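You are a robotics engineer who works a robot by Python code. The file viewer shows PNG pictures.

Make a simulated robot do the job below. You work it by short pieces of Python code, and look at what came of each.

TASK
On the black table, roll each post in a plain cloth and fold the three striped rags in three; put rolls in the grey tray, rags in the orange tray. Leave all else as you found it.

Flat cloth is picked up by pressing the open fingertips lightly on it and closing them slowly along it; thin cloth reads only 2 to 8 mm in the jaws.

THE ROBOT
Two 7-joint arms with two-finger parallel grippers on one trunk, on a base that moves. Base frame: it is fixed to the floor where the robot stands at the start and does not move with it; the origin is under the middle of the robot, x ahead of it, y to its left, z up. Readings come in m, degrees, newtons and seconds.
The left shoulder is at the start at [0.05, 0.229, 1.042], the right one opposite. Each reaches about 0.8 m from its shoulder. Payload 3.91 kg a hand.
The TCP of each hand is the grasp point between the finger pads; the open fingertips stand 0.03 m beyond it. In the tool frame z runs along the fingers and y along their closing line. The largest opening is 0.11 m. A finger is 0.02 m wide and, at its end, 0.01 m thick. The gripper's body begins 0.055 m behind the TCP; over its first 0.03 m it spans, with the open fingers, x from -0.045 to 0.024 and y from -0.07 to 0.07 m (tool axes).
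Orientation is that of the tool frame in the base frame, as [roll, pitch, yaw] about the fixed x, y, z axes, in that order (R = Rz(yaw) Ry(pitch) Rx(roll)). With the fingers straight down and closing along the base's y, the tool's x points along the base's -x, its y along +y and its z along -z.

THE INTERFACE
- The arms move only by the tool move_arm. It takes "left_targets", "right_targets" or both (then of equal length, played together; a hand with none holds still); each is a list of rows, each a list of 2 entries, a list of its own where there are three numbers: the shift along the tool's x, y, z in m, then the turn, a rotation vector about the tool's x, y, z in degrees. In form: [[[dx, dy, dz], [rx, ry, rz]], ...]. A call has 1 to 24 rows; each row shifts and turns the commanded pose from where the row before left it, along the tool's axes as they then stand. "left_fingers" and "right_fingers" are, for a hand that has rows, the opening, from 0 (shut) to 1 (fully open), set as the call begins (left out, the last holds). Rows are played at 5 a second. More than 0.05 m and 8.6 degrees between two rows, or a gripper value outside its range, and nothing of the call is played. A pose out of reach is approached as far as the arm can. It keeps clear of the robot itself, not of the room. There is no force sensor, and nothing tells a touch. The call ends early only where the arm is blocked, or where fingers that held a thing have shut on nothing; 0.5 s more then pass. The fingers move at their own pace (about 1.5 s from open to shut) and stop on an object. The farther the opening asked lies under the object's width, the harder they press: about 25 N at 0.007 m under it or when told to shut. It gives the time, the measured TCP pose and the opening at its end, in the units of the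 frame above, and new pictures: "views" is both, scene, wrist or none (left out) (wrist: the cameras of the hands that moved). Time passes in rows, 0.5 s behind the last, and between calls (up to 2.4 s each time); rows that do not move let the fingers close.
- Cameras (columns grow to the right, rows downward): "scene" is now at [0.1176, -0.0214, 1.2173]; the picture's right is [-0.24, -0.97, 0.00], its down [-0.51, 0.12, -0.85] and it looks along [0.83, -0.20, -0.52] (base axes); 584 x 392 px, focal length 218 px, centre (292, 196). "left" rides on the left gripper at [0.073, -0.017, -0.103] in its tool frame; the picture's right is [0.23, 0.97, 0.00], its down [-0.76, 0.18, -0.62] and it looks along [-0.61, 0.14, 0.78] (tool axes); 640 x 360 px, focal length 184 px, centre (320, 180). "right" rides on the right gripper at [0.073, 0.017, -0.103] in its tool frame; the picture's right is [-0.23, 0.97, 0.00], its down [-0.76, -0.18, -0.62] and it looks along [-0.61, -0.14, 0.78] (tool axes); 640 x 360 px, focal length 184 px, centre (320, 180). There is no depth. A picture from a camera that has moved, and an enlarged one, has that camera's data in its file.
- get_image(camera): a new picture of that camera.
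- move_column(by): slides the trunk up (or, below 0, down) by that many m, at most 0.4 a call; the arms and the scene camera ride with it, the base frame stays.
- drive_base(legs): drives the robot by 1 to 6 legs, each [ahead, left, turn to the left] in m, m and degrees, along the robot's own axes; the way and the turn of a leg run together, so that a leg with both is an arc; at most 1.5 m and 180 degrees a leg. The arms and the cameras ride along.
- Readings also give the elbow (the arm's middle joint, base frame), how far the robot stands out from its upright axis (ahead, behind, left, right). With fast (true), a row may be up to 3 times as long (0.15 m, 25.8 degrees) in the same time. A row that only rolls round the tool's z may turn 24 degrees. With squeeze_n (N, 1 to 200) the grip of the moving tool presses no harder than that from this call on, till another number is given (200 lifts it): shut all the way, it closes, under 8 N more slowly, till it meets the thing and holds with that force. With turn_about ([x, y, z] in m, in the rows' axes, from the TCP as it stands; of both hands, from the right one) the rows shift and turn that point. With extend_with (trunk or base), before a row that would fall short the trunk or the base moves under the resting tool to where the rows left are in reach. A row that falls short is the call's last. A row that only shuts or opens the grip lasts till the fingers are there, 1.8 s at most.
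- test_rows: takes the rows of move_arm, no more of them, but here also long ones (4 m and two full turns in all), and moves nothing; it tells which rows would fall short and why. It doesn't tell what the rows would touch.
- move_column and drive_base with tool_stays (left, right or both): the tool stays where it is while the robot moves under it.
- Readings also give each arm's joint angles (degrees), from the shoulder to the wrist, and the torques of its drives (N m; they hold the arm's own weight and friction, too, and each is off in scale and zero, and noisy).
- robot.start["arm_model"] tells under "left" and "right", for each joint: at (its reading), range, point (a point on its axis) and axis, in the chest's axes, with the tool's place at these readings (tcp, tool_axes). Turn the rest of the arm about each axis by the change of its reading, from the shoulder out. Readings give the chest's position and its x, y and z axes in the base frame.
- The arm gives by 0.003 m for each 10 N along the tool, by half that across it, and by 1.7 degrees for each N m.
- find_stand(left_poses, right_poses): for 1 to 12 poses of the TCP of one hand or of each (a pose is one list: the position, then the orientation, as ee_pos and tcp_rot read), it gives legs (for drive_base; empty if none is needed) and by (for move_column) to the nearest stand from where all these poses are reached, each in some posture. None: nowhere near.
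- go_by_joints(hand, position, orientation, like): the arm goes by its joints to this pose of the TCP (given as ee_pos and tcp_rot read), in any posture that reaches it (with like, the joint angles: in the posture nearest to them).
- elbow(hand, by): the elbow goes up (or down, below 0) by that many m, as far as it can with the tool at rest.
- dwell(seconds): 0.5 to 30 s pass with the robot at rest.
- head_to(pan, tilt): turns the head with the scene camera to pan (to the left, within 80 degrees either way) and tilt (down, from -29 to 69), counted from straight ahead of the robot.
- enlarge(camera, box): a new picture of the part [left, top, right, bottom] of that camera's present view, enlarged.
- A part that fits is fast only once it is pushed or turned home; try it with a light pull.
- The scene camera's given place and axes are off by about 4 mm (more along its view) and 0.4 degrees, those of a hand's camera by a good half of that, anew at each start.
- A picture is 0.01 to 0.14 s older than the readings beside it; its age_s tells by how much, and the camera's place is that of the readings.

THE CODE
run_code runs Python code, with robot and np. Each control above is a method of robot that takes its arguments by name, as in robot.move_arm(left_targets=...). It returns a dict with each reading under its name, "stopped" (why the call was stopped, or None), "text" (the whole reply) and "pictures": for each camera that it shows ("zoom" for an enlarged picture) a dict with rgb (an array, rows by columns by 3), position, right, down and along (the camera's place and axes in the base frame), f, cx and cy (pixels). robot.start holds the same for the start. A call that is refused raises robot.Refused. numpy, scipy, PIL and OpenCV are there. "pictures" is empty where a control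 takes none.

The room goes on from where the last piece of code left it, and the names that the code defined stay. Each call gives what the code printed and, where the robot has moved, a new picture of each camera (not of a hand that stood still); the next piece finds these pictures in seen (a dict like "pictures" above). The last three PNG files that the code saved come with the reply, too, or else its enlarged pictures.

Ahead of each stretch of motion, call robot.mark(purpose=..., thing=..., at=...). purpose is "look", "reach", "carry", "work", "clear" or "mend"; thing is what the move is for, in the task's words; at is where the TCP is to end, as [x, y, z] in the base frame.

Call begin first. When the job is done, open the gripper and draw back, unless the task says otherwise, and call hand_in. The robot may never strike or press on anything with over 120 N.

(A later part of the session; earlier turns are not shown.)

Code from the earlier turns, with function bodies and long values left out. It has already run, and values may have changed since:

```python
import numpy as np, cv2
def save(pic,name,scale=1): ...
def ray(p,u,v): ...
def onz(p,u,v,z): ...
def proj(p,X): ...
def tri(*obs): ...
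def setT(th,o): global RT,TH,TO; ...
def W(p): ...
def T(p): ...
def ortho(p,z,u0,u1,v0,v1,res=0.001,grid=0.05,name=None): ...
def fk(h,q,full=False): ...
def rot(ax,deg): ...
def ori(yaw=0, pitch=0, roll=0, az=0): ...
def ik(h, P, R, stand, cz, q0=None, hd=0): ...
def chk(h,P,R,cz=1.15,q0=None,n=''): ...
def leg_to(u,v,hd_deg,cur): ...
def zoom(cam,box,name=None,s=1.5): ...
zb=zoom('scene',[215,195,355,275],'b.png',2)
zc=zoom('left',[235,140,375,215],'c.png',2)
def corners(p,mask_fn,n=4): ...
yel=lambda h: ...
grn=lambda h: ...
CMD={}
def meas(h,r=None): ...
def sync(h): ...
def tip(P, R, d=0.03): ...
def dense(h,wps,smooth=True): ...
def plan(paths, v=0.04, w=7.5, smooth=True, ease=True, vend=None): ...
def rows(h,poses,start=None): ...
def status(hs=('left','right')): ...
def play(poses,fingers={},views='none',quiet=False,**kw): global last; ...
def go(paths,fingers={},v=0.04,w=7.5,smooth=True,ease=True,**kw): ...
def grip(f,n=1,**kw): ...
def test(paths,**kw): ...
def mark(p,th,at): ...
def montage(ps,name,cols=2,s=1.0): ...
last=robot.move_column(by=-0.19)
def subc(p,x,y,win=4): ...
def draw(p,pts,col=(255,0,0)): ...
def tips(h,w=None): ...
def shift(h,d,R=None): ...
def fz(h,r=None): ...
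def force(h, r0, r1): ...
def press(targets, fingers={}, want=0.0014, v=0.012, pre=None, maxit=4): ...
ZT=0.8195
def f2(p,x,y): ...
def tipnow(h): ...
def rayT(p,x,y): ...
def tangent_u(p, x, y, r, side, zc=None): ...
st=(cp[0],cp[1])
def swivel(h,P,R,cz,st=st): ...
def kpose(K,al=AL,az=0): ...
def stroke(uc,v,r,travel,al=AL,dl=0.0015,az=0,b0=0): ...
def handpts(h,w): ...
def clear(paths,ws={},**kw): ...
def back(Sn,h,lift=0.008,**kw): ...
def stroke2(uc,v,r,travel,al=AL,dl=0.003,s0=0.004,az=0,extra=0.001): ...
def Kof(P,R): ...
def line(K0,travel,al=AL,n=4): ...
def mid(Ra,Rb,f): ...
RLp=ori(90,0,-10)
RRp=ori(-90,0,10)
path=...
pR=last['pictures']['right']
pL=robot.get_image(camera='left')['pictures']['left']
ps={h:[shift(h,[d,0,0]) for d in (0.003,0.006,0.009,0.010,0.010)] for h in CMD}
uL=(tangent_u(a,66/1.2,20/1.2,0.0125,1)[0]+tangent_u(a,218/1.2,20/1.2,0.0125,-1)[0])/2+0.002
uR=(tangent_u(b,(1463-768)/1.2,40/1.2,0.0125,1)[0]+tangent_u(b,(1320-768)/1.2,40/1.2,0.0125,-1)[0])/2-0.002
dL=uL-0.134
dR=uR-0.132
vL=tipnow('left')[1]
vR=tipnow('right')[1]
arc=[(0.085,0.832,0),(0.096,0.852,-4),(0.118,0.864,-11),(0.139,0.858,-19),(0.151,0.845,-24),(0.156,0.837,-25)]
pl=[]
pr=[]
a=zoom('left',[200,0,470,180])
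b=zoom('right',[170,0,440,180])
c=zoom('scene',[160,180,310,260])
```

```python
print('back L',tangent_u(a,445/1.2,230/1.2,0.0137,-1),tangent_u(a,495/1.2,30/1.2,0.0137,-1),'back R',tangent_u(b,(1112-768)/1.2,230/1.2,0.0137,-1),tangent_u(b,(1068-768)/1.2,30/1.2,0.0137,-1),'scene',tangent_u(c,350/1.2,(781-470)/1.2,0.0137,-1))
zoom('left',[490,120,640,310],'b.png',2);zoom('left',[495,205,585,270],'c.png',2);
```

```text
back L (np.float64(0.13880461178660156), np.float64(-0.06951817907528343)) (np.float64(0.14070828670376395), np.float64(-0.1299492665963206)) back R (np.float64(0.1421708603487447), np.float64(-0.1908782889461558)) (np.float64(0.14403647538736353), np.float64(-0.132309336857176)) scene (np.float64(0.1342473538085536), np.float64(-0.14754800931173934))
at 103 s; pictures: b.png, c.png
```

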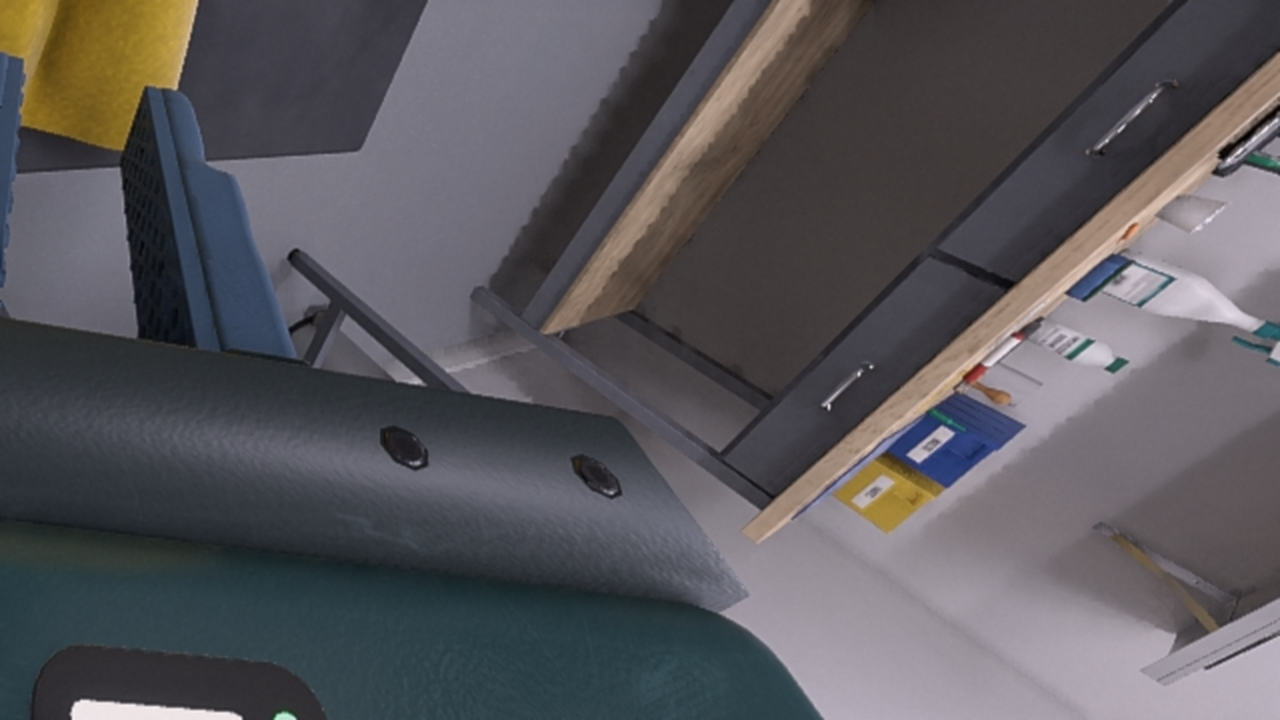

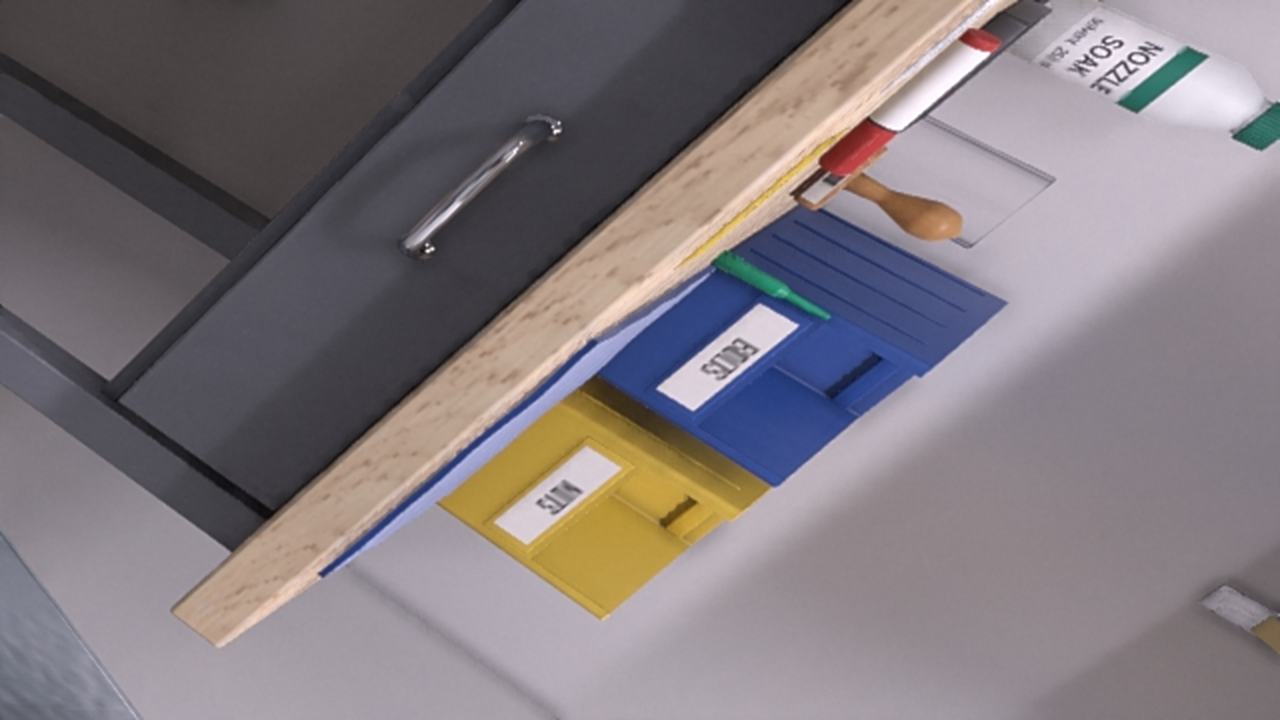

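```python
S=line([0.1475,-0.130,0.8412],0.042)
pre=(S[0][0]+[-0.006,0,0.018],S[0][1])
Rm=mid(CMD['right'][1],pre[1],0.5)
RparkL=ori(90,10,0)
paths={'right':[(tip([0.15,-0.185,0.885],Rm),Rm),pre],'left':[([0.18,0.04,0.93],ori(90,-5,-3)),([0.18,0.06,0.93],RparkL)]}
clear(paths,{'right':0.07}); test(paths)
mark('reach','the post in the yellow cloth',S[0][0])
go(paths,{'right':0.07,'left':0.05})
a=zoom('right',[150,40,500,240]);montage([draw(a,tips('right'))],'a.png',cols=1,s=1.4)
ortho(a,ZT+0.014,0.08,0.32,-0.28,0.02,res=0.0004,grid=0.02,name='b.png');
```

```text
right lowest tip 0.851 body 0.866 highest under shelf 1.053 max u 0.289
left lowest tip 0.860 body 0.917 highest under shelf None max u 0.304
rows 17 hand gap 0.034
17 rows: every row is in reach
right tcp [ 0.1196 -0.1302  0.8808] err mm [ 0.3 -0.2 -0.9] deg [-0.1 -0.  -0.2] w 0.0703 q [99, -21, -117, 93, -139, 93, 126] elb [ 0.02 -0.38  1.12]
left tcp [0.179  0.0596 0.9296] err mm [-1.  -0.4 -0.4] deg [ 0.1  0.3 -0.2] w 0.05 q [117, 61, -119, 100, -84, 75, -55] elb [-0.11  0.21  1.15]
t 107.4 chest z 1.0825 stopped None
at 107 s; pictures: scene, right, left, a.png, b.png
```

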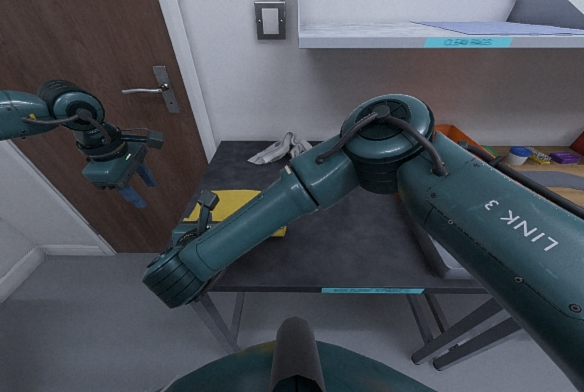

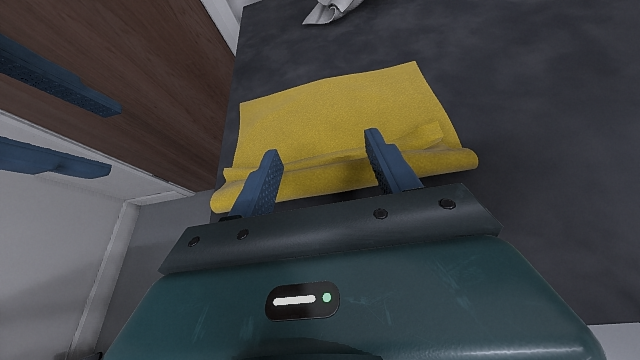

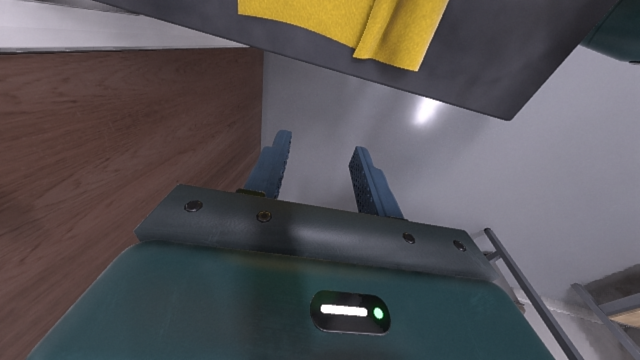

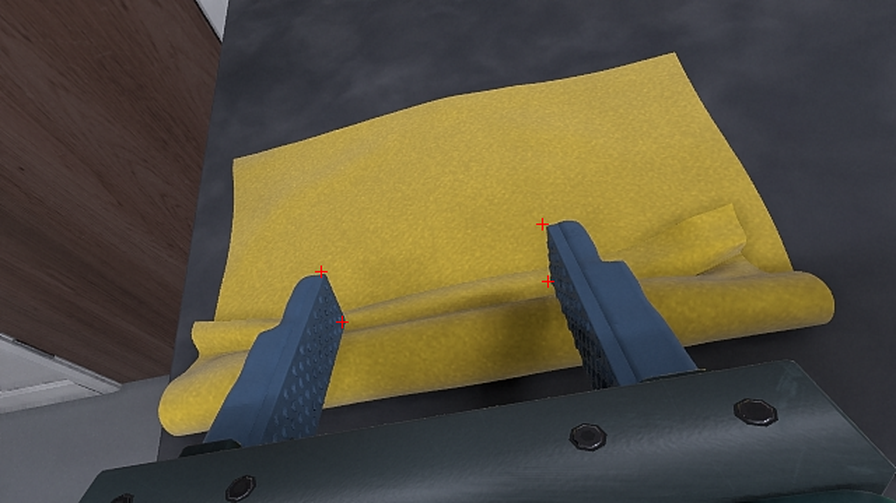

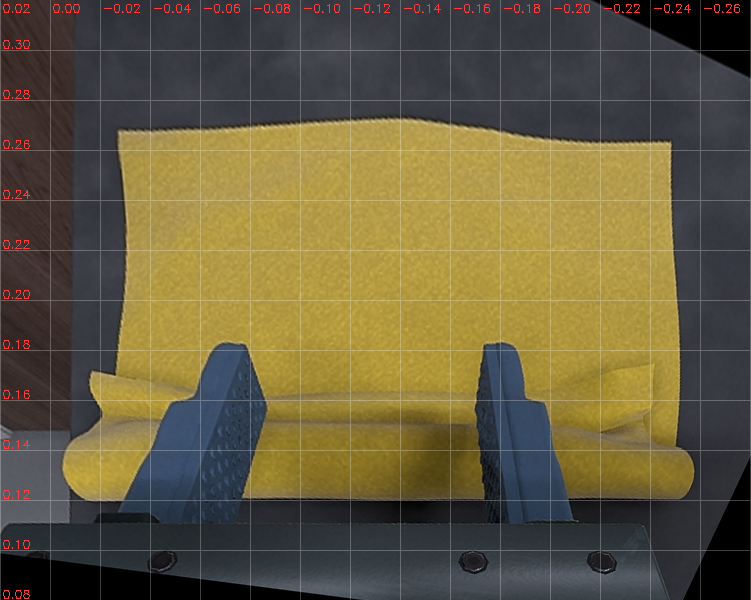

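```python
def roll_stroke(h,K0,travel,al=26,nxt=None):
    S=line(K0,travel,al=al); rb=last; e0=meas(h)[0][2]-CMD[h][0][2]
    mark('work','roll the post in the yellow cloth',S[-1][0])
    go({h:S[:3]},v=0.012,smooth=False,quiet=True); e=meas(h)[0][2]-CMD[h][0][2]-e0; print('mid',round(e*1000,1),force(h,rb,last))
    if e<0.0006: print('no load'); return False
    go({h:S[3:]},v=0.012,smooth=False,quiet=True); e=meas(h)[0][2]-CMD[h][0][2]-e0; print('end',round(e*1000,1),force(h,rb,last))
    if nxt is not None: back(line(nxt,0.04,al=al),h,lift=0.012)
    return True
roll_stroke('right',[0.1435,-0.130,0.8410],0.042,nxt=[0.1825,-0.130,0.8415])
a=zoom('right',[130,50,510,250]);b=zoom('left',[220,0,450,110]);montage([a,b],'a.png',s=1.2)
ortho(a,ZT+0.015,0.12,0.32,-0.28,0.02,res=0.0004,grid=0.02,name='b.png');
```

```text
mid 1.6 [-0.3048  1.7464 -4.3996]
end 2.0 [-0.8841  2.9023 -4.2286]
right tcp [ 0.1598 -0.1302  0.8746] err mm [-0.2 -0.2 -1. ] deg [ 0.   0.1 -0.2] w 0.0703 q [95, -19, -117, 87, -144, 89, 121] elb [ 0.03 -0.39  1.1 ]
t 112.1 chest z 1.0814 stopped None
at 112 s; pictures: scene, right, a.png, b.png
```

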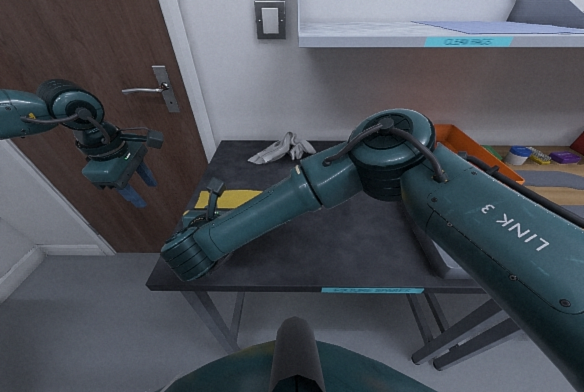

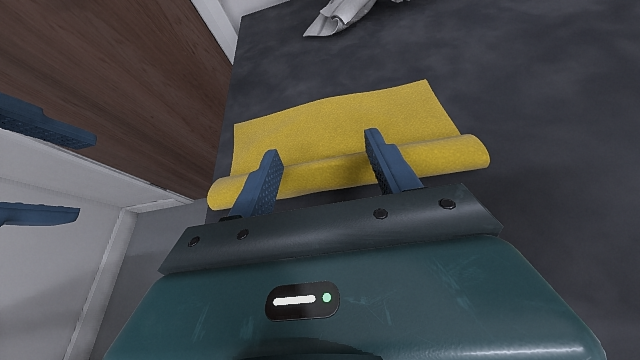

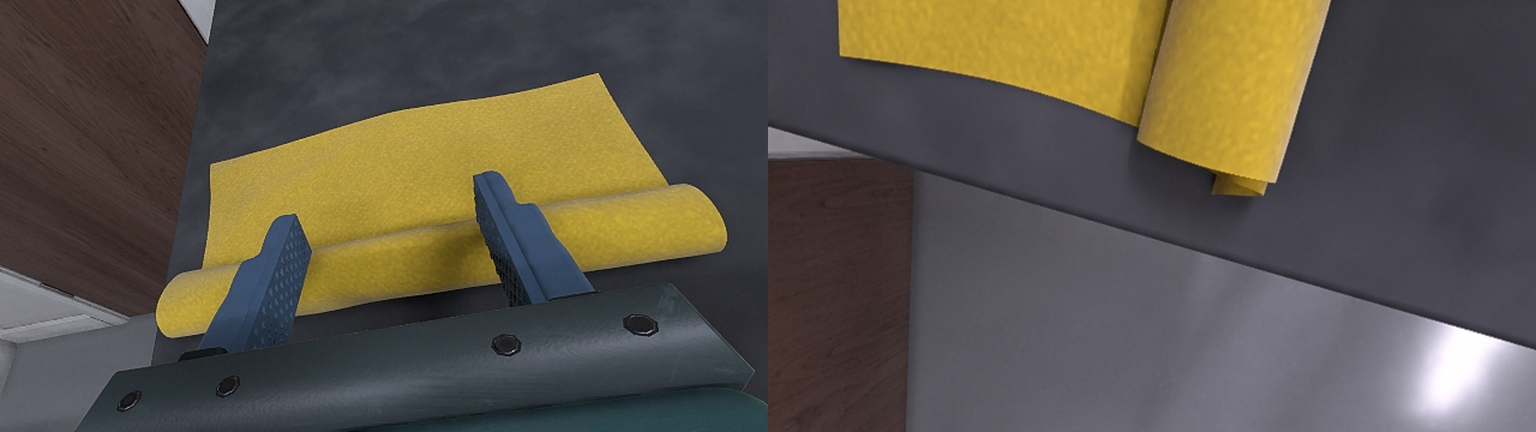

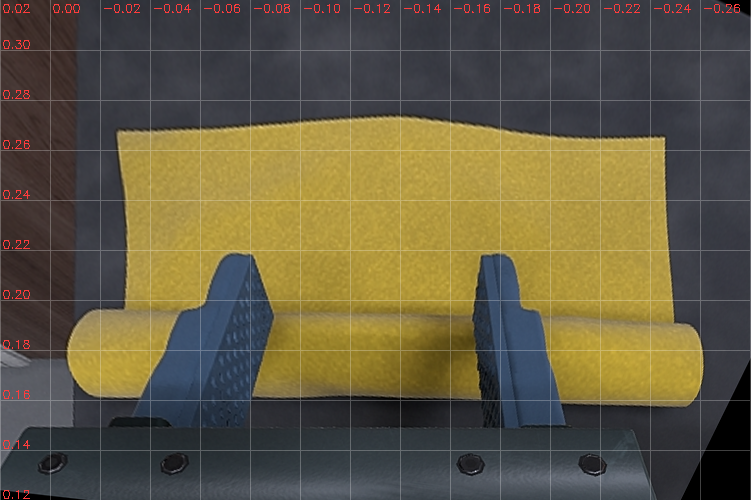

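```python
roll_stroke('right',[0.1845,-0.130,0.8418],0.043,nxt=[0.2255,-0.130,0.842])
a=zoom('right',[130,50,510,250]);b=zoom('left',[220,0,450,110]);montage([a,b],'a.png',s=1.2)
ortho(a,ZT+0.015,0.14,0.32,-0.28,0.02,res=0.0004,grid=0.02,name='b.png');
```

```text
mid 2.7 [-1.4055 -0.4514 -5.3663]
end 3.2 [-1.4292 -0.1001 -4.0305]
right tcp [ 0.2021 -0.1297  0.8752] err mm [-0.8  0.3 -0.9] deg [ 0.   0.1 -0.1] w 0.0703 q [95, -18, -118, 80, -144, 82, 117] elb [ 0.03 -0.4   1.1 ]
t 116.5 chest z 1.0814 stopped None
at 116 s; pictures: scene, right, a.png, b.png
```

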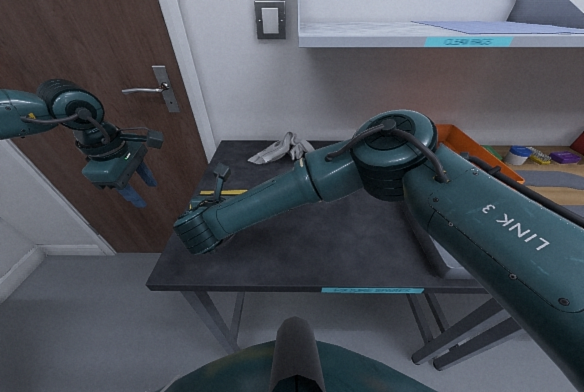

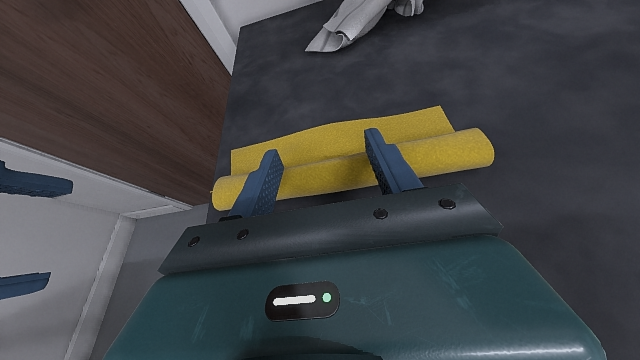

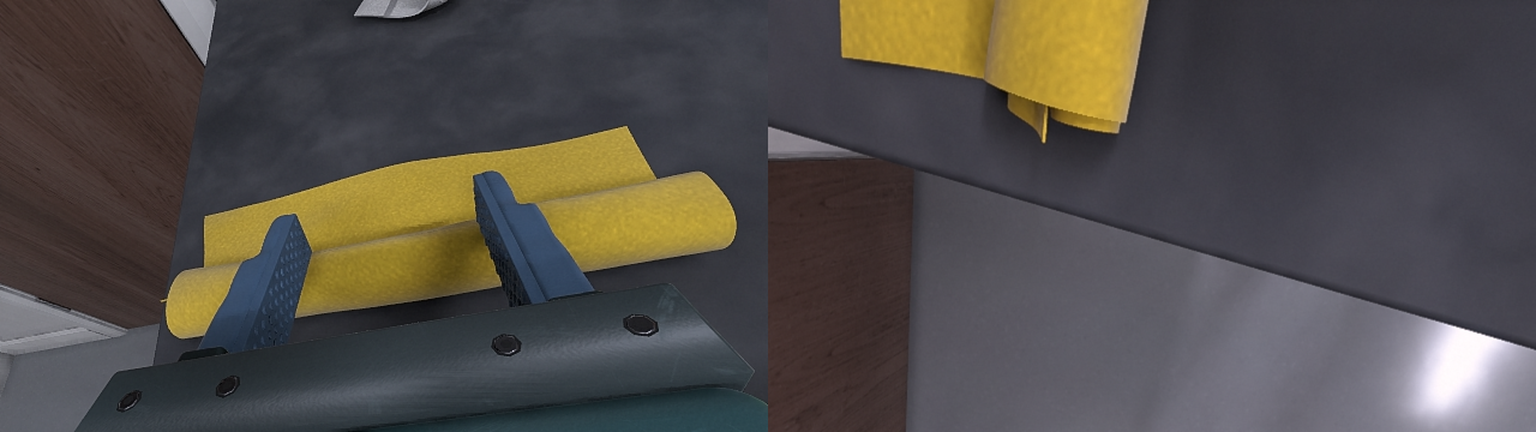

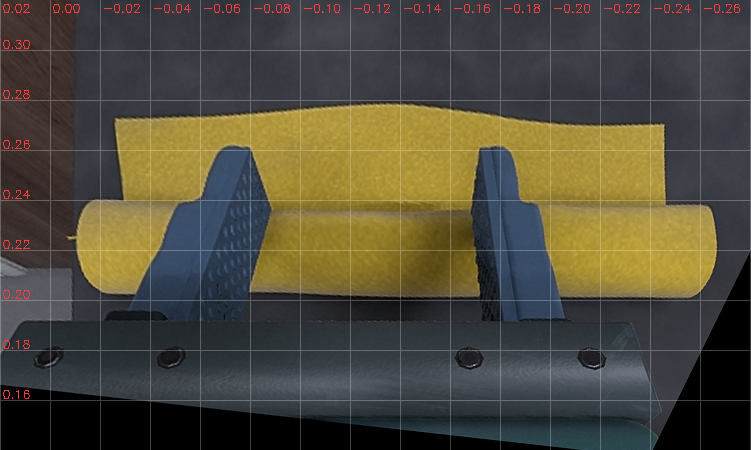

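```python
if roll_stroke('right',[0.2255,-0.132,0.8424],0.052,al=23.5):
    P,R=CMD['right']
    mark('clear','the yellow roll',P+[-0.05,0,0.04])
    go({'right':[(P+R[:,0]*0.01,R),(P+[-0.055,0.0,0.042],R)]},v=[0.01,0.03])
a=zoom('right',[130,50,510,250]);b=zoom('left',[200,0,430,110]);montage([a,b],'a.png',s=1.2)
ortho(a,ZT+0.015,0.2,0.36,-0.29,0.02,res=0.0004,grid=0.02,name='b.png');
```

```text
mid 2.3 [-0.161   1.4942 -5.3737]
end 2.8 [ 1.0564  2.0218 -5.279 ]
right tcp [ 0.2467 -0.1323  0.8841] err mm [ 0.1 -0.3 -0.7] deg [ 0.2 -0.1 -0.1] w 0.0703 q [95, -18, -120, 72, -145, 75, 115] elb [ 0.03 -0.4   1.1 ]
t 121.3 chest z 1.0817 stopped None
at 121 s; pictures: scene, right, a.png, b.png
```

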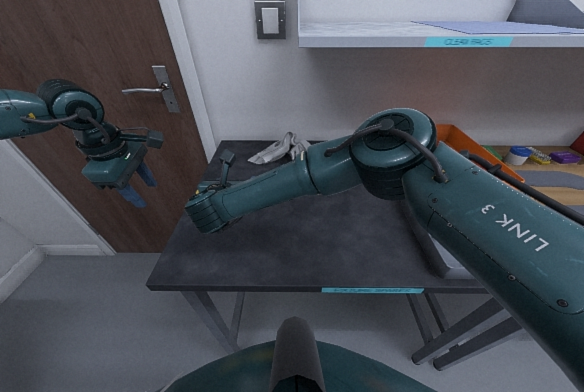

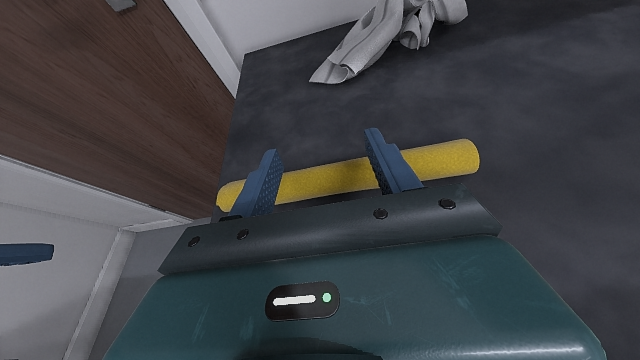

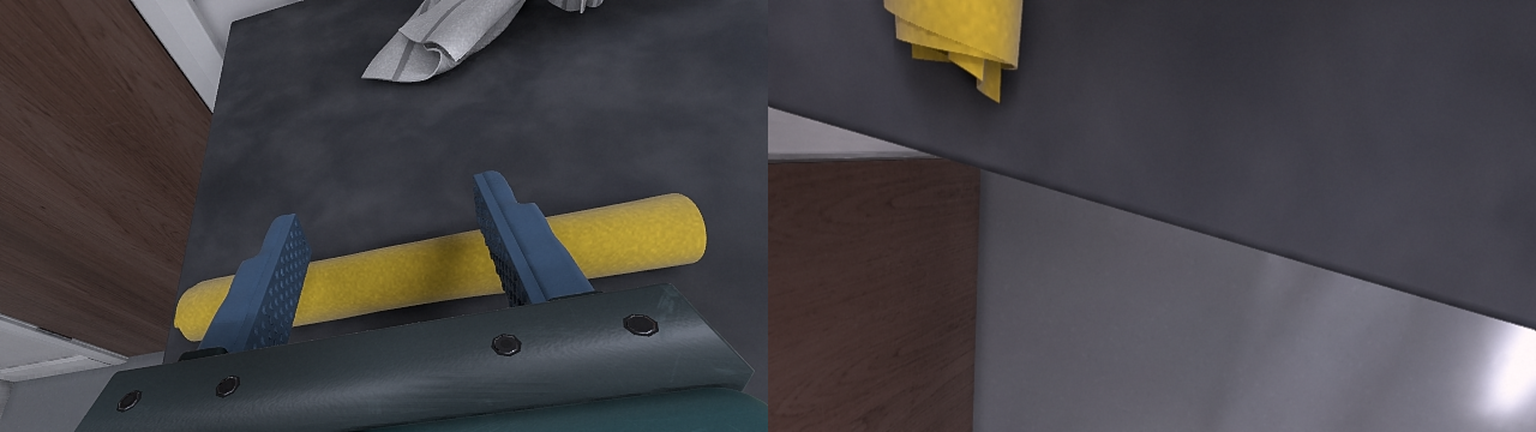

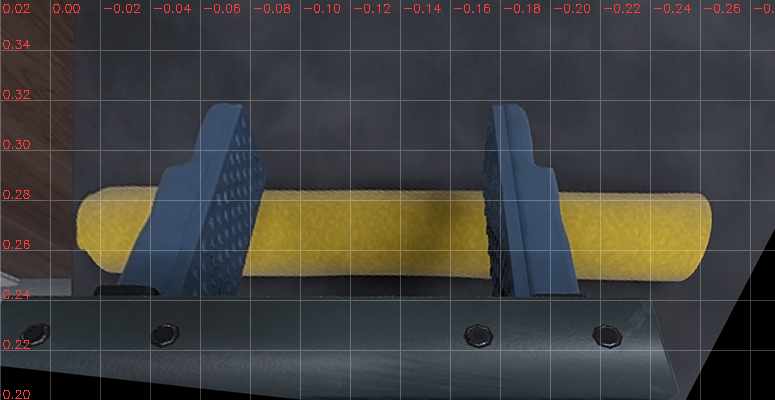

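```python
RG2=ori(-90,12,14)
G=tip([0.268,-0.131,0.8302],RG2)
Rm=mid(CMD['right'][1],RG2,0.5)
path=[(tip([0.262,-0.138,0.885],Rm),Rm),(G-RG2[:,2]*0.038,RG2)]
clear({'right':path},{'right':0.048}); test({'right':path+[(G,RG2)]})
mark('reach','the yellow roll',G)
go({'right':path},{'right':0.048})
a=zoom('right',[170,0,470,200]);montage([draw(a,tips('right'))],'a.png',cols=1,s=1.2)
ortho(a,ZT+0.015,0.2,0.36,-0.29,0.02,res=0.0004,grid=0.02,name='b.png');
```

```text
right lowest tip 0.857 body 0.869 highest under shelf None max u 0.311
rows 14 hand gap 0.047
15 rows: every row is in reach
right tcp [ 0.2532 -0.1468  0.8931] err mm [-0.7  0.3 -1.6] deg [-0.  -0.2 -0.1] w 0.0483 q [98, -10, -108, 51, -75, 62, -28] elb [ 0.04 -0.44  1.12]
t 124.6 chest z 1.0821 stopped None
at 125 s; pictures: scene, right, a.png, b.png
```

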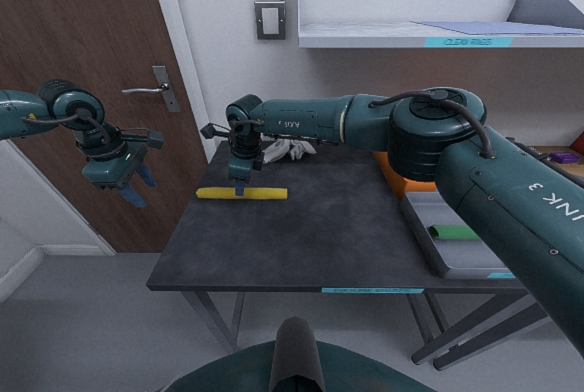

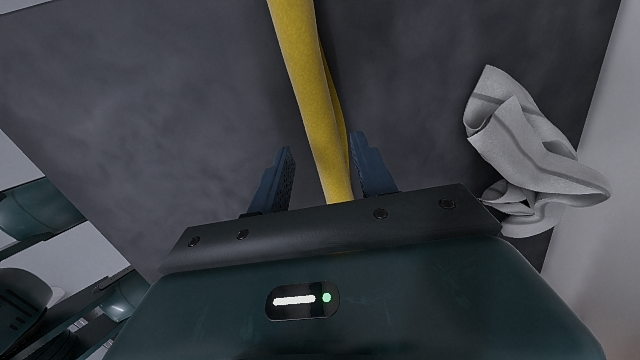

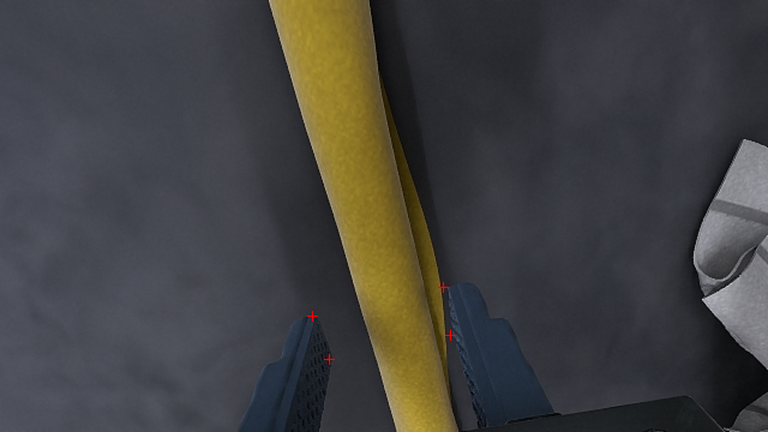

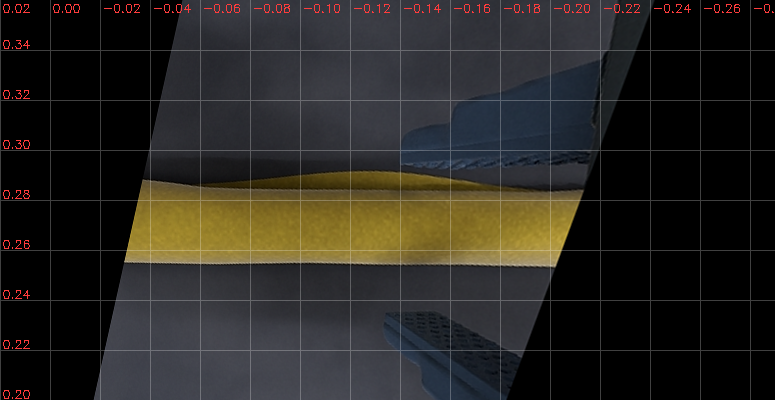

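```python
G=tip([0.2695,-0.131,0.831],RG2)
go({'right':[(G,RG2)]},v=0.015,quiet=True)
grip({'right':0.015})
assert last['right_grip_width']>0.024
pRh=robot.get_image(camera='right')['pictures']['right']
def TP(p,*o,**k): R=ori(*o,**k); return (tip(p,R),R)
path=[(G+[-0.012,-0.005,0.032],RG2),TP([0.19,-0.25,0.895],-90,7,14),TP([0.12,-0.55,0.91],-90,-6,14),TP([0.112,-0.718,0.895],-90,-12,14)]
clear({'right':path}); test({'right':path})
mark('carry','the yellow roll to the grey tray',tip([0.072,-0.72,0.833],ori(-90,-14,14)))
go({'right':path},v=[0.02,0.04,0.045,0.035])
a=zoom('right',[130,0,500,220]);c=zoom('scene',[400,170,584,290]);montage([draw(a,tips('right')),c],'a.png',s=1.2)
ortho(a,0.84,0.0,0.26,-0.85,-0.6,res=0.0004,grid=0.02,name='b.png');
```

```text
right tcp [ 0.2626 -0.1379  0.8584] err mm [-0.6  0.2 -1.1] deg [ 0.1 -0.1 -0.1] w 0.0275 q [93, -14, -109, 43, -76, 60, -32] elb [ 0.04 -0.42  1.09]
t 126.6 chest z 1.0821 stopped None
right lowest tip 0.846 body 0.914 highest under shelf None max u 0.313
rows 18 hand gap 0.041
18 rows: every row is in reach
right tcp [ 0.1171 -0.7251  0.922 ] err mm [-1.2  0.  -1.5] deg [-0.2 -0.1 -0.2] w 0.0275 q [111, 72, -114, 82, -68, 97, -81] elb [-0.14 -0.8   1.12]
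t 130.8 chest z 1.0817 stopped None
at 131 s; pictures: scene, right, a.png, b.png
```

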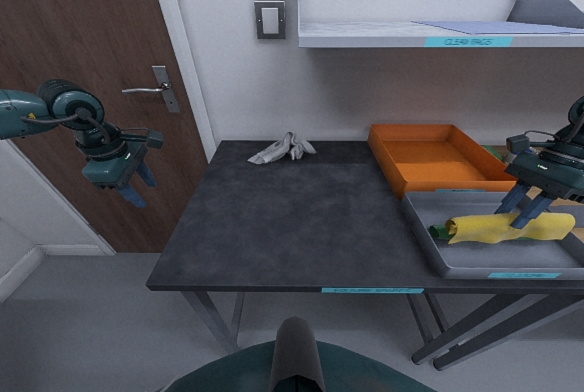

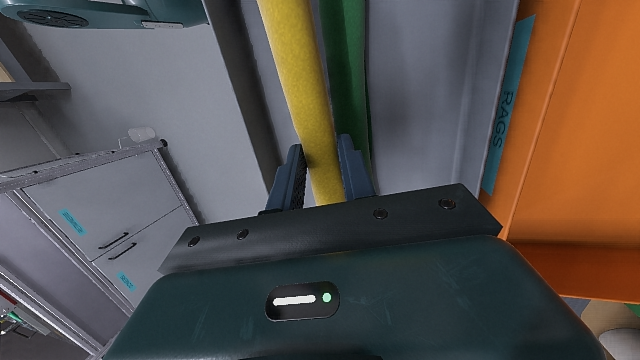

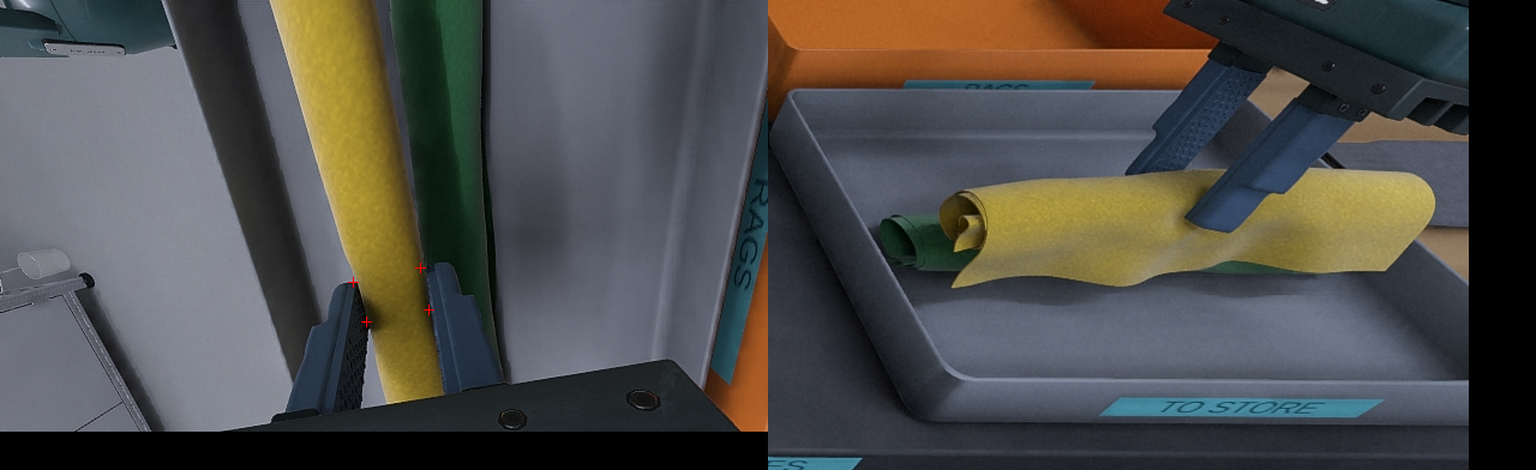

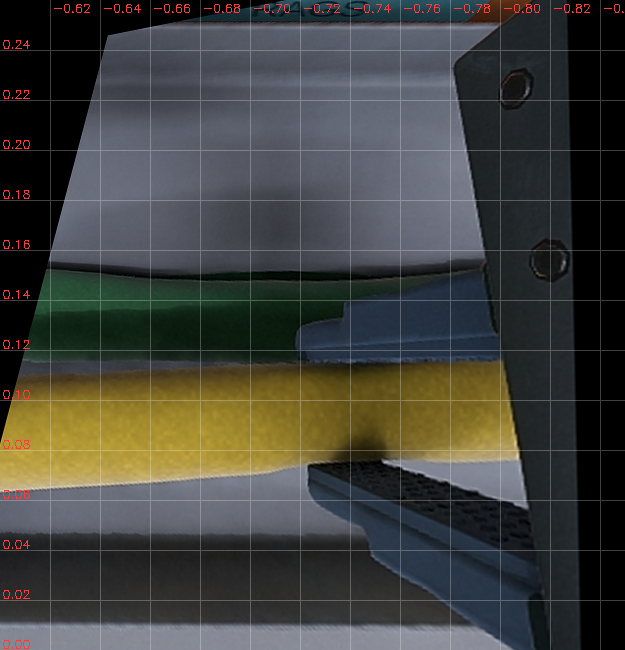

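```python
RT2=rot('y',26)@RG2
path=[(tip(p,RT2),RT2) for p in ([0.108,-0.719,0.869],[0.093,-0.719,0.853],[0.081,-0.719,0.842],[0.068,-0.719,0.8365])]
rb=last
go({'right':path},v=[0.012,0.01,0.008,0.008]); print(force('right',rb,last))
for i in range(3):
    if meas('right')[0][2]-CMD['right'][0][2]>-0.0003: break
    play({'right':[shift('right',[0,0,-0.002])]}); print(force('right',rb,last))
a=zoom('right',[170,0,470,200]);c=zoom('scene',[400,180,584,290]);montage([a,c],'a.png',s=1.2)
```

```text
right tcp [ 0.0743 -0.7258  0.8636] err mm [-0.6  0.3 -1.2] deg [ 0.1  0.1 -0.1] w 0.0275 q [107, 78, -118, 91, -70, 90, -75] elb [-0.18 -0.81  1.1 ]
t 133.2 chest z 1.0834 stopped None
[-2.521   0.0834 -2.8675]
right tcp [ 0.0744 -0.7256  0.8628] err mm [-0.4  0.5 -0. ] deg [ 0.2  0.1 -0. ] w 0.0275 q [107, 78, -118, 91, -70, 90, -75] elb [-0.17 -0.81  1.1 ]
t 133.7 chest z 1.0835 stopped None
[ 0.4351  0.9779 -8.2954]
at 134 s; pictures: scene, right, a.png
```

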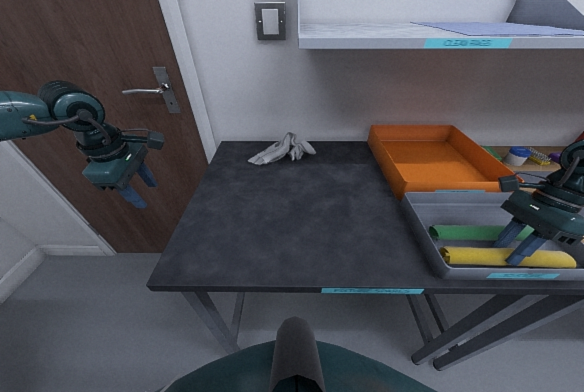

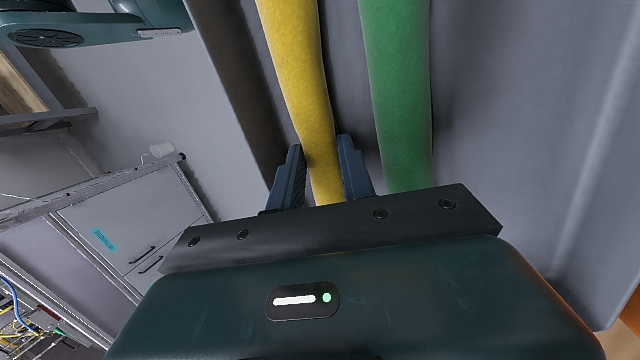

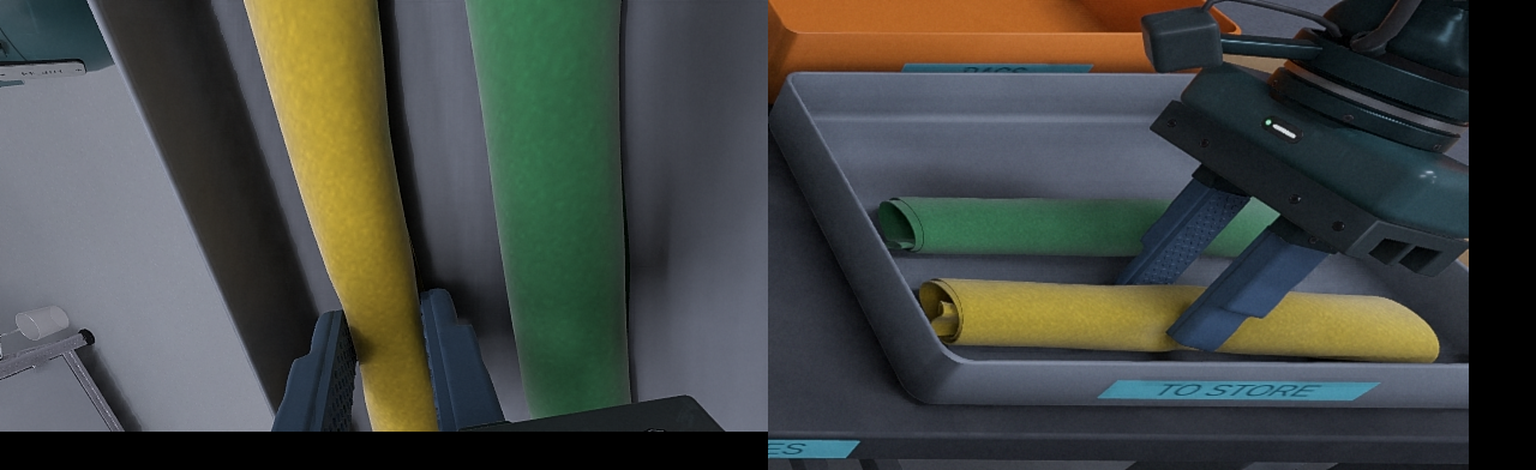

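```python
P,R=CMD['right']
mark('clear','the yellow roll',P-R[:,2]*0.06)
play({'right':[shift('right',[0,0,0.001])]*2},{'right':0.039},quiet=True)
go({'right':[(P-R[:,2]*0.025,R),(P+[0.015,0.01,0.065],R)]},v=[0.015,0.03])
c=zoom('scene',[400,180,584,290]); a=zoom('right',[170,0,470,200]); montage([a,c],'a.png',s=1.2)
zh=zoom('scene',[238,120,328,180],'b.png',2)
save(pRh,'c.png',2)
```

```text
right tcp [ 0.0897 -0.7158  0.9268] err mm [-0.2  0.3 -1. ] deg [ 0.   0.  -0.1] w 0.0395 q [112, 76, -112, 89, -68, 99, -72] elb [-0.16 -0.81  1.11]
t 136.0 chest z 1.0834 stopped None
at 136 s; pictures: scene, right, a.png, b.png, c.png
```

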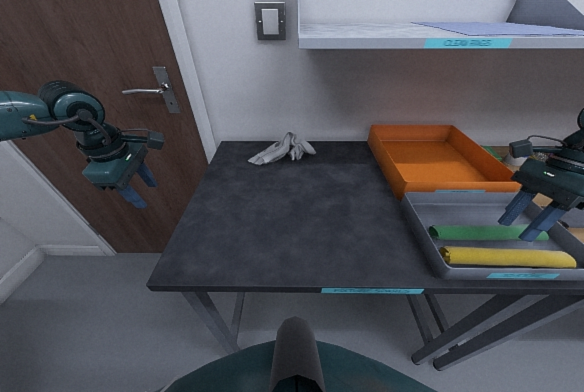

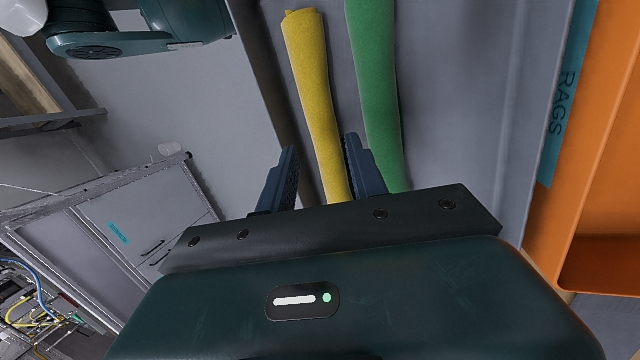

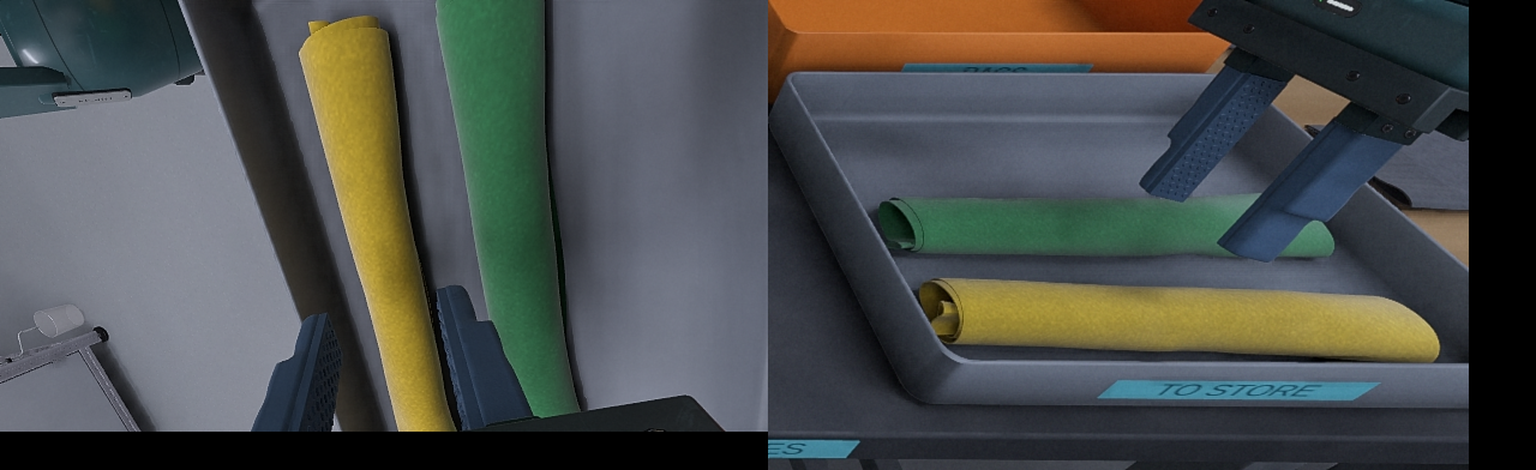

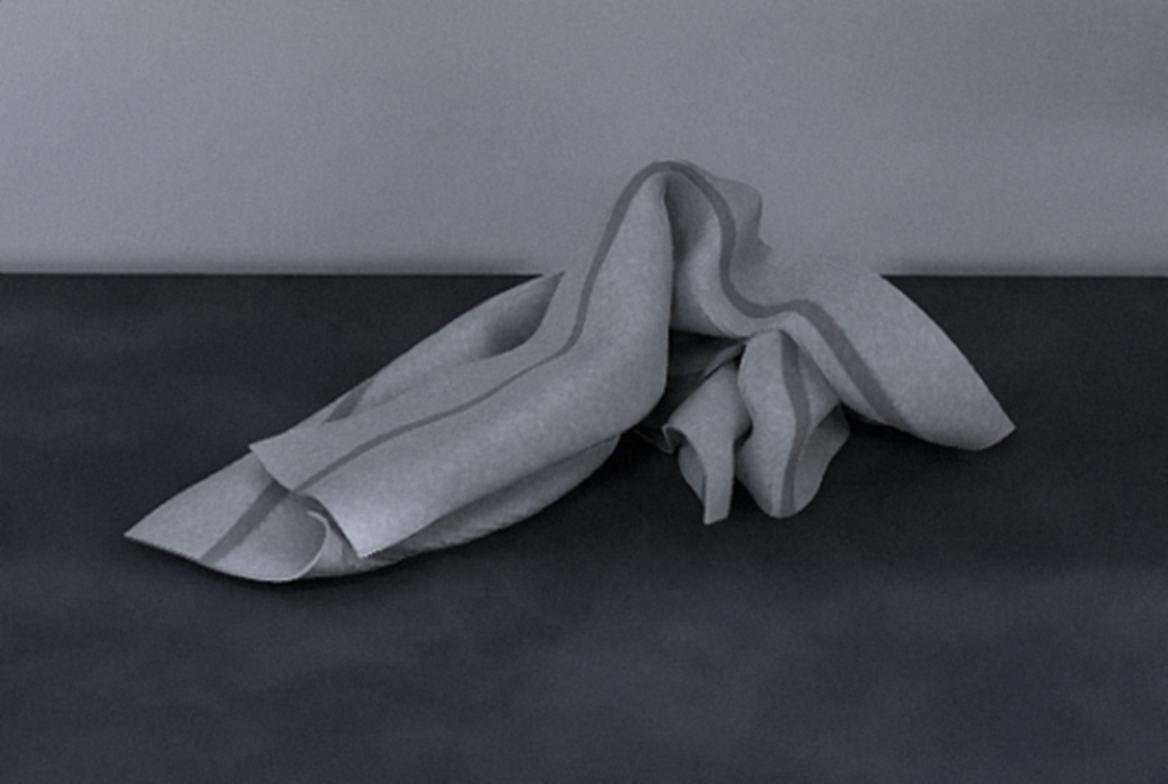

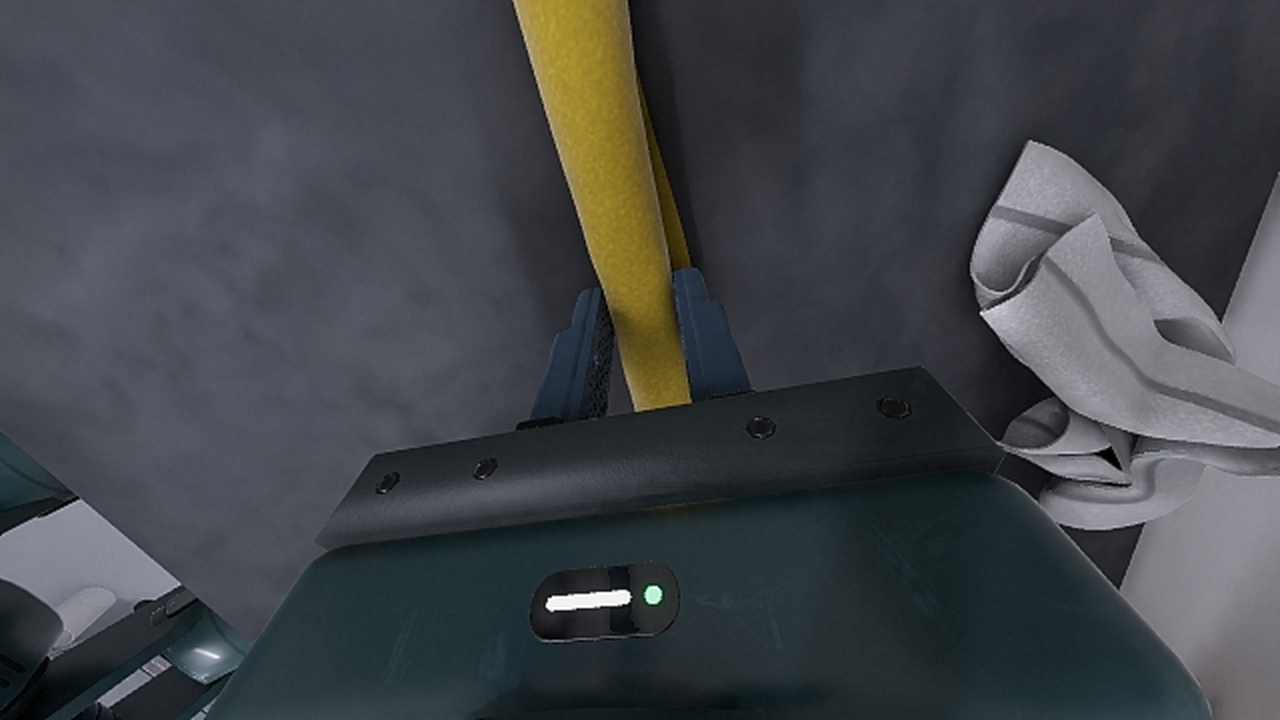

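```python
F={'A':[(zh,125,537),(pRh,1030,141),(zc,796,433),(zb,322,358)],
   'B':[(zh,250,447),(pRh,1097,213),(zc,704,477),(zb,394,307)],
   'E':[(zh,360,557),(pRh,981,313),(zc,646,362),(zb,455,384)],
   'stripeB':[(zh,293,489),(pRh,1045,255),(zc,677,428),(zb,421,339)],
   'stripeA':[(zh,208,561),(pRh,997,211),(zc,746,395),(zb,372,373)],
   'C':[(zh,1015,428),(zc,177,411),(zb,818,289)],
   'D':[(zh,710,523),(zc,406,356),(zb,648,357)],
   'peak':[(zh,672,162),(zb,650,153)]}
for k,o in F.items():
    X,e=tri(*[(p,x/2,y/2) for p,x,y in o]); print(k,T(X),e)
    if len(o)==4:
        X,e=tri(*[(p,x/2,y/2) for p,x,y in o[1:3]]); print('   hands only',T(X),e)
```

```text
A [ 0.455  -0.1192  0.818 ] [0.0033, 0.0018, 0.0041, 0.0025]
   hands only [ 0.4507 -0.1169  0.821 ] [0.0016, 0.0016]
B [ 0.4719 -0.1535  0.8356] [0.0031, 0.0024, 0.0045, 0.0027]
   hands only [ 0.4675 -0.1509  0.8378] [0.0022, 0.0022]
E [ 0.4249 -0.187   0.8308] [0.0037, 0.0017, 0.0046, 0.0031]
   hands only [ 0.4201 -0.1832  0.8342] [0.001, 0.001]
stripeB [ 0.4531 -0.1678  0.8327] [0.0039, 0.0025, 0.0036, 0.0035]
   hands only [ 0.45   -0.1651  0.8333] [0.001, 0.001]
stripeA [ 0.44   -0.1445  0.8205] [0.0029, 0.0021, 0.005, 0.0038]
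   hands only [ 0.4334 -0.1412  0.8251] [0.0013, 0.0013]
C [ 0.4941 -0.3628  0.8296] [0.003, 0.0055, 0.0033]
D [ 0.4432 -0.2779  0.8315] [0.0029, 0.0055, 0.0032]
peak [ 0.504  -0.2758  0.9061] [0.0058, 0.0058]
at 136 s; pictures: none, as the robot has not moved
```

```python
RS=ori(90,55,az=-42)
print(RS)
def lowcorner(Pc,R,w):  # TCP so that the lower finger's outer tip edge is at Pc
    y=R[:,1]*(1 if R[2,1]>0 else -1); return np.array(Pc)+y*(w/2+0.01)-R[:,2]*0.03
dS=rot('z',-42)@[1,0,0]
Bc=np.array([0.462,-0.1555,0.823])
Pland=lowcorner(Bc-dS*0.022,RS,0.022); Pin=lowcorner(Bc+dS*0.008,RS,0.022)
Ppre=Pland-dS*0.012+[0,0,0.022]
RRw=ori(-90,15,5)
paths={'left':[(Ppre+[-0.07,0.06,0.035],mid(CMD['left'][1],RS,0.75)),(Ppre,RS)],'right':[([0.12,-0.6,0.94],mid(CMD['right'][1],RRw,0.5)),([0.18,-0.47,0.93],RRw)]}
clear(paths,{'left':0.022}); test({'left':paths['left']+[(Pland,RS),(Pin,RS)]})
print(ik('left',Pin,RS,st,1.083,last['left_joint angles']))
mark('reach',"the grey striped rag's top corner",Pin)
go(paths,{'left':0.022,'right':0.034})
a=zoom('left',[200,40,440,200],'a.png',2); c=zoom('scene',[215,115,325,189],'b.png',1.6)
```

```text
[[-0.6691 -0.4263  0.6087]
 [-0.7431  0.3838 -0.5481]
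 [-0.     -0.8192 -0.5736]]
left lowest tip 0.845 body 0.854 highest under shelf None max u 0.461
right lowest tip 0.893 body 0.962 highest under shelf None max u 0.233
rows 11 hand gap 0.260
11 rows: every row is in reach
(array([  78.3316,    4.2903,  -80.1178,    7.9539,  -51.988 ,   42.7561, -154.1601]), np.float64(0.15210409289608728), array([ 0.0477, -0.0494,  1.0236]))
left tcp [ 0.4262 -0.1253  0.8783] err mm [-1.3 -1.  -1.1] deg [-0.2  0.1  0.1] w 0.022 q [79, 25, -86, 45, -63, 34, -132] elb [0.02 0.06 1.03]
right tcp [ 0.1795 -0.4688  0.9281] err mm [-0.5  1.2 -1.9] deg [-0.1  0.2  0.1] w 0.0335 q [111, 48, -111, 108, -89, 69, -29] elb [-0.04 -0.72  1.16]
t 138.6 chest z 1.0829 stopped None
at 139 s; pictures: scene, right, left, a.png, b.png
```

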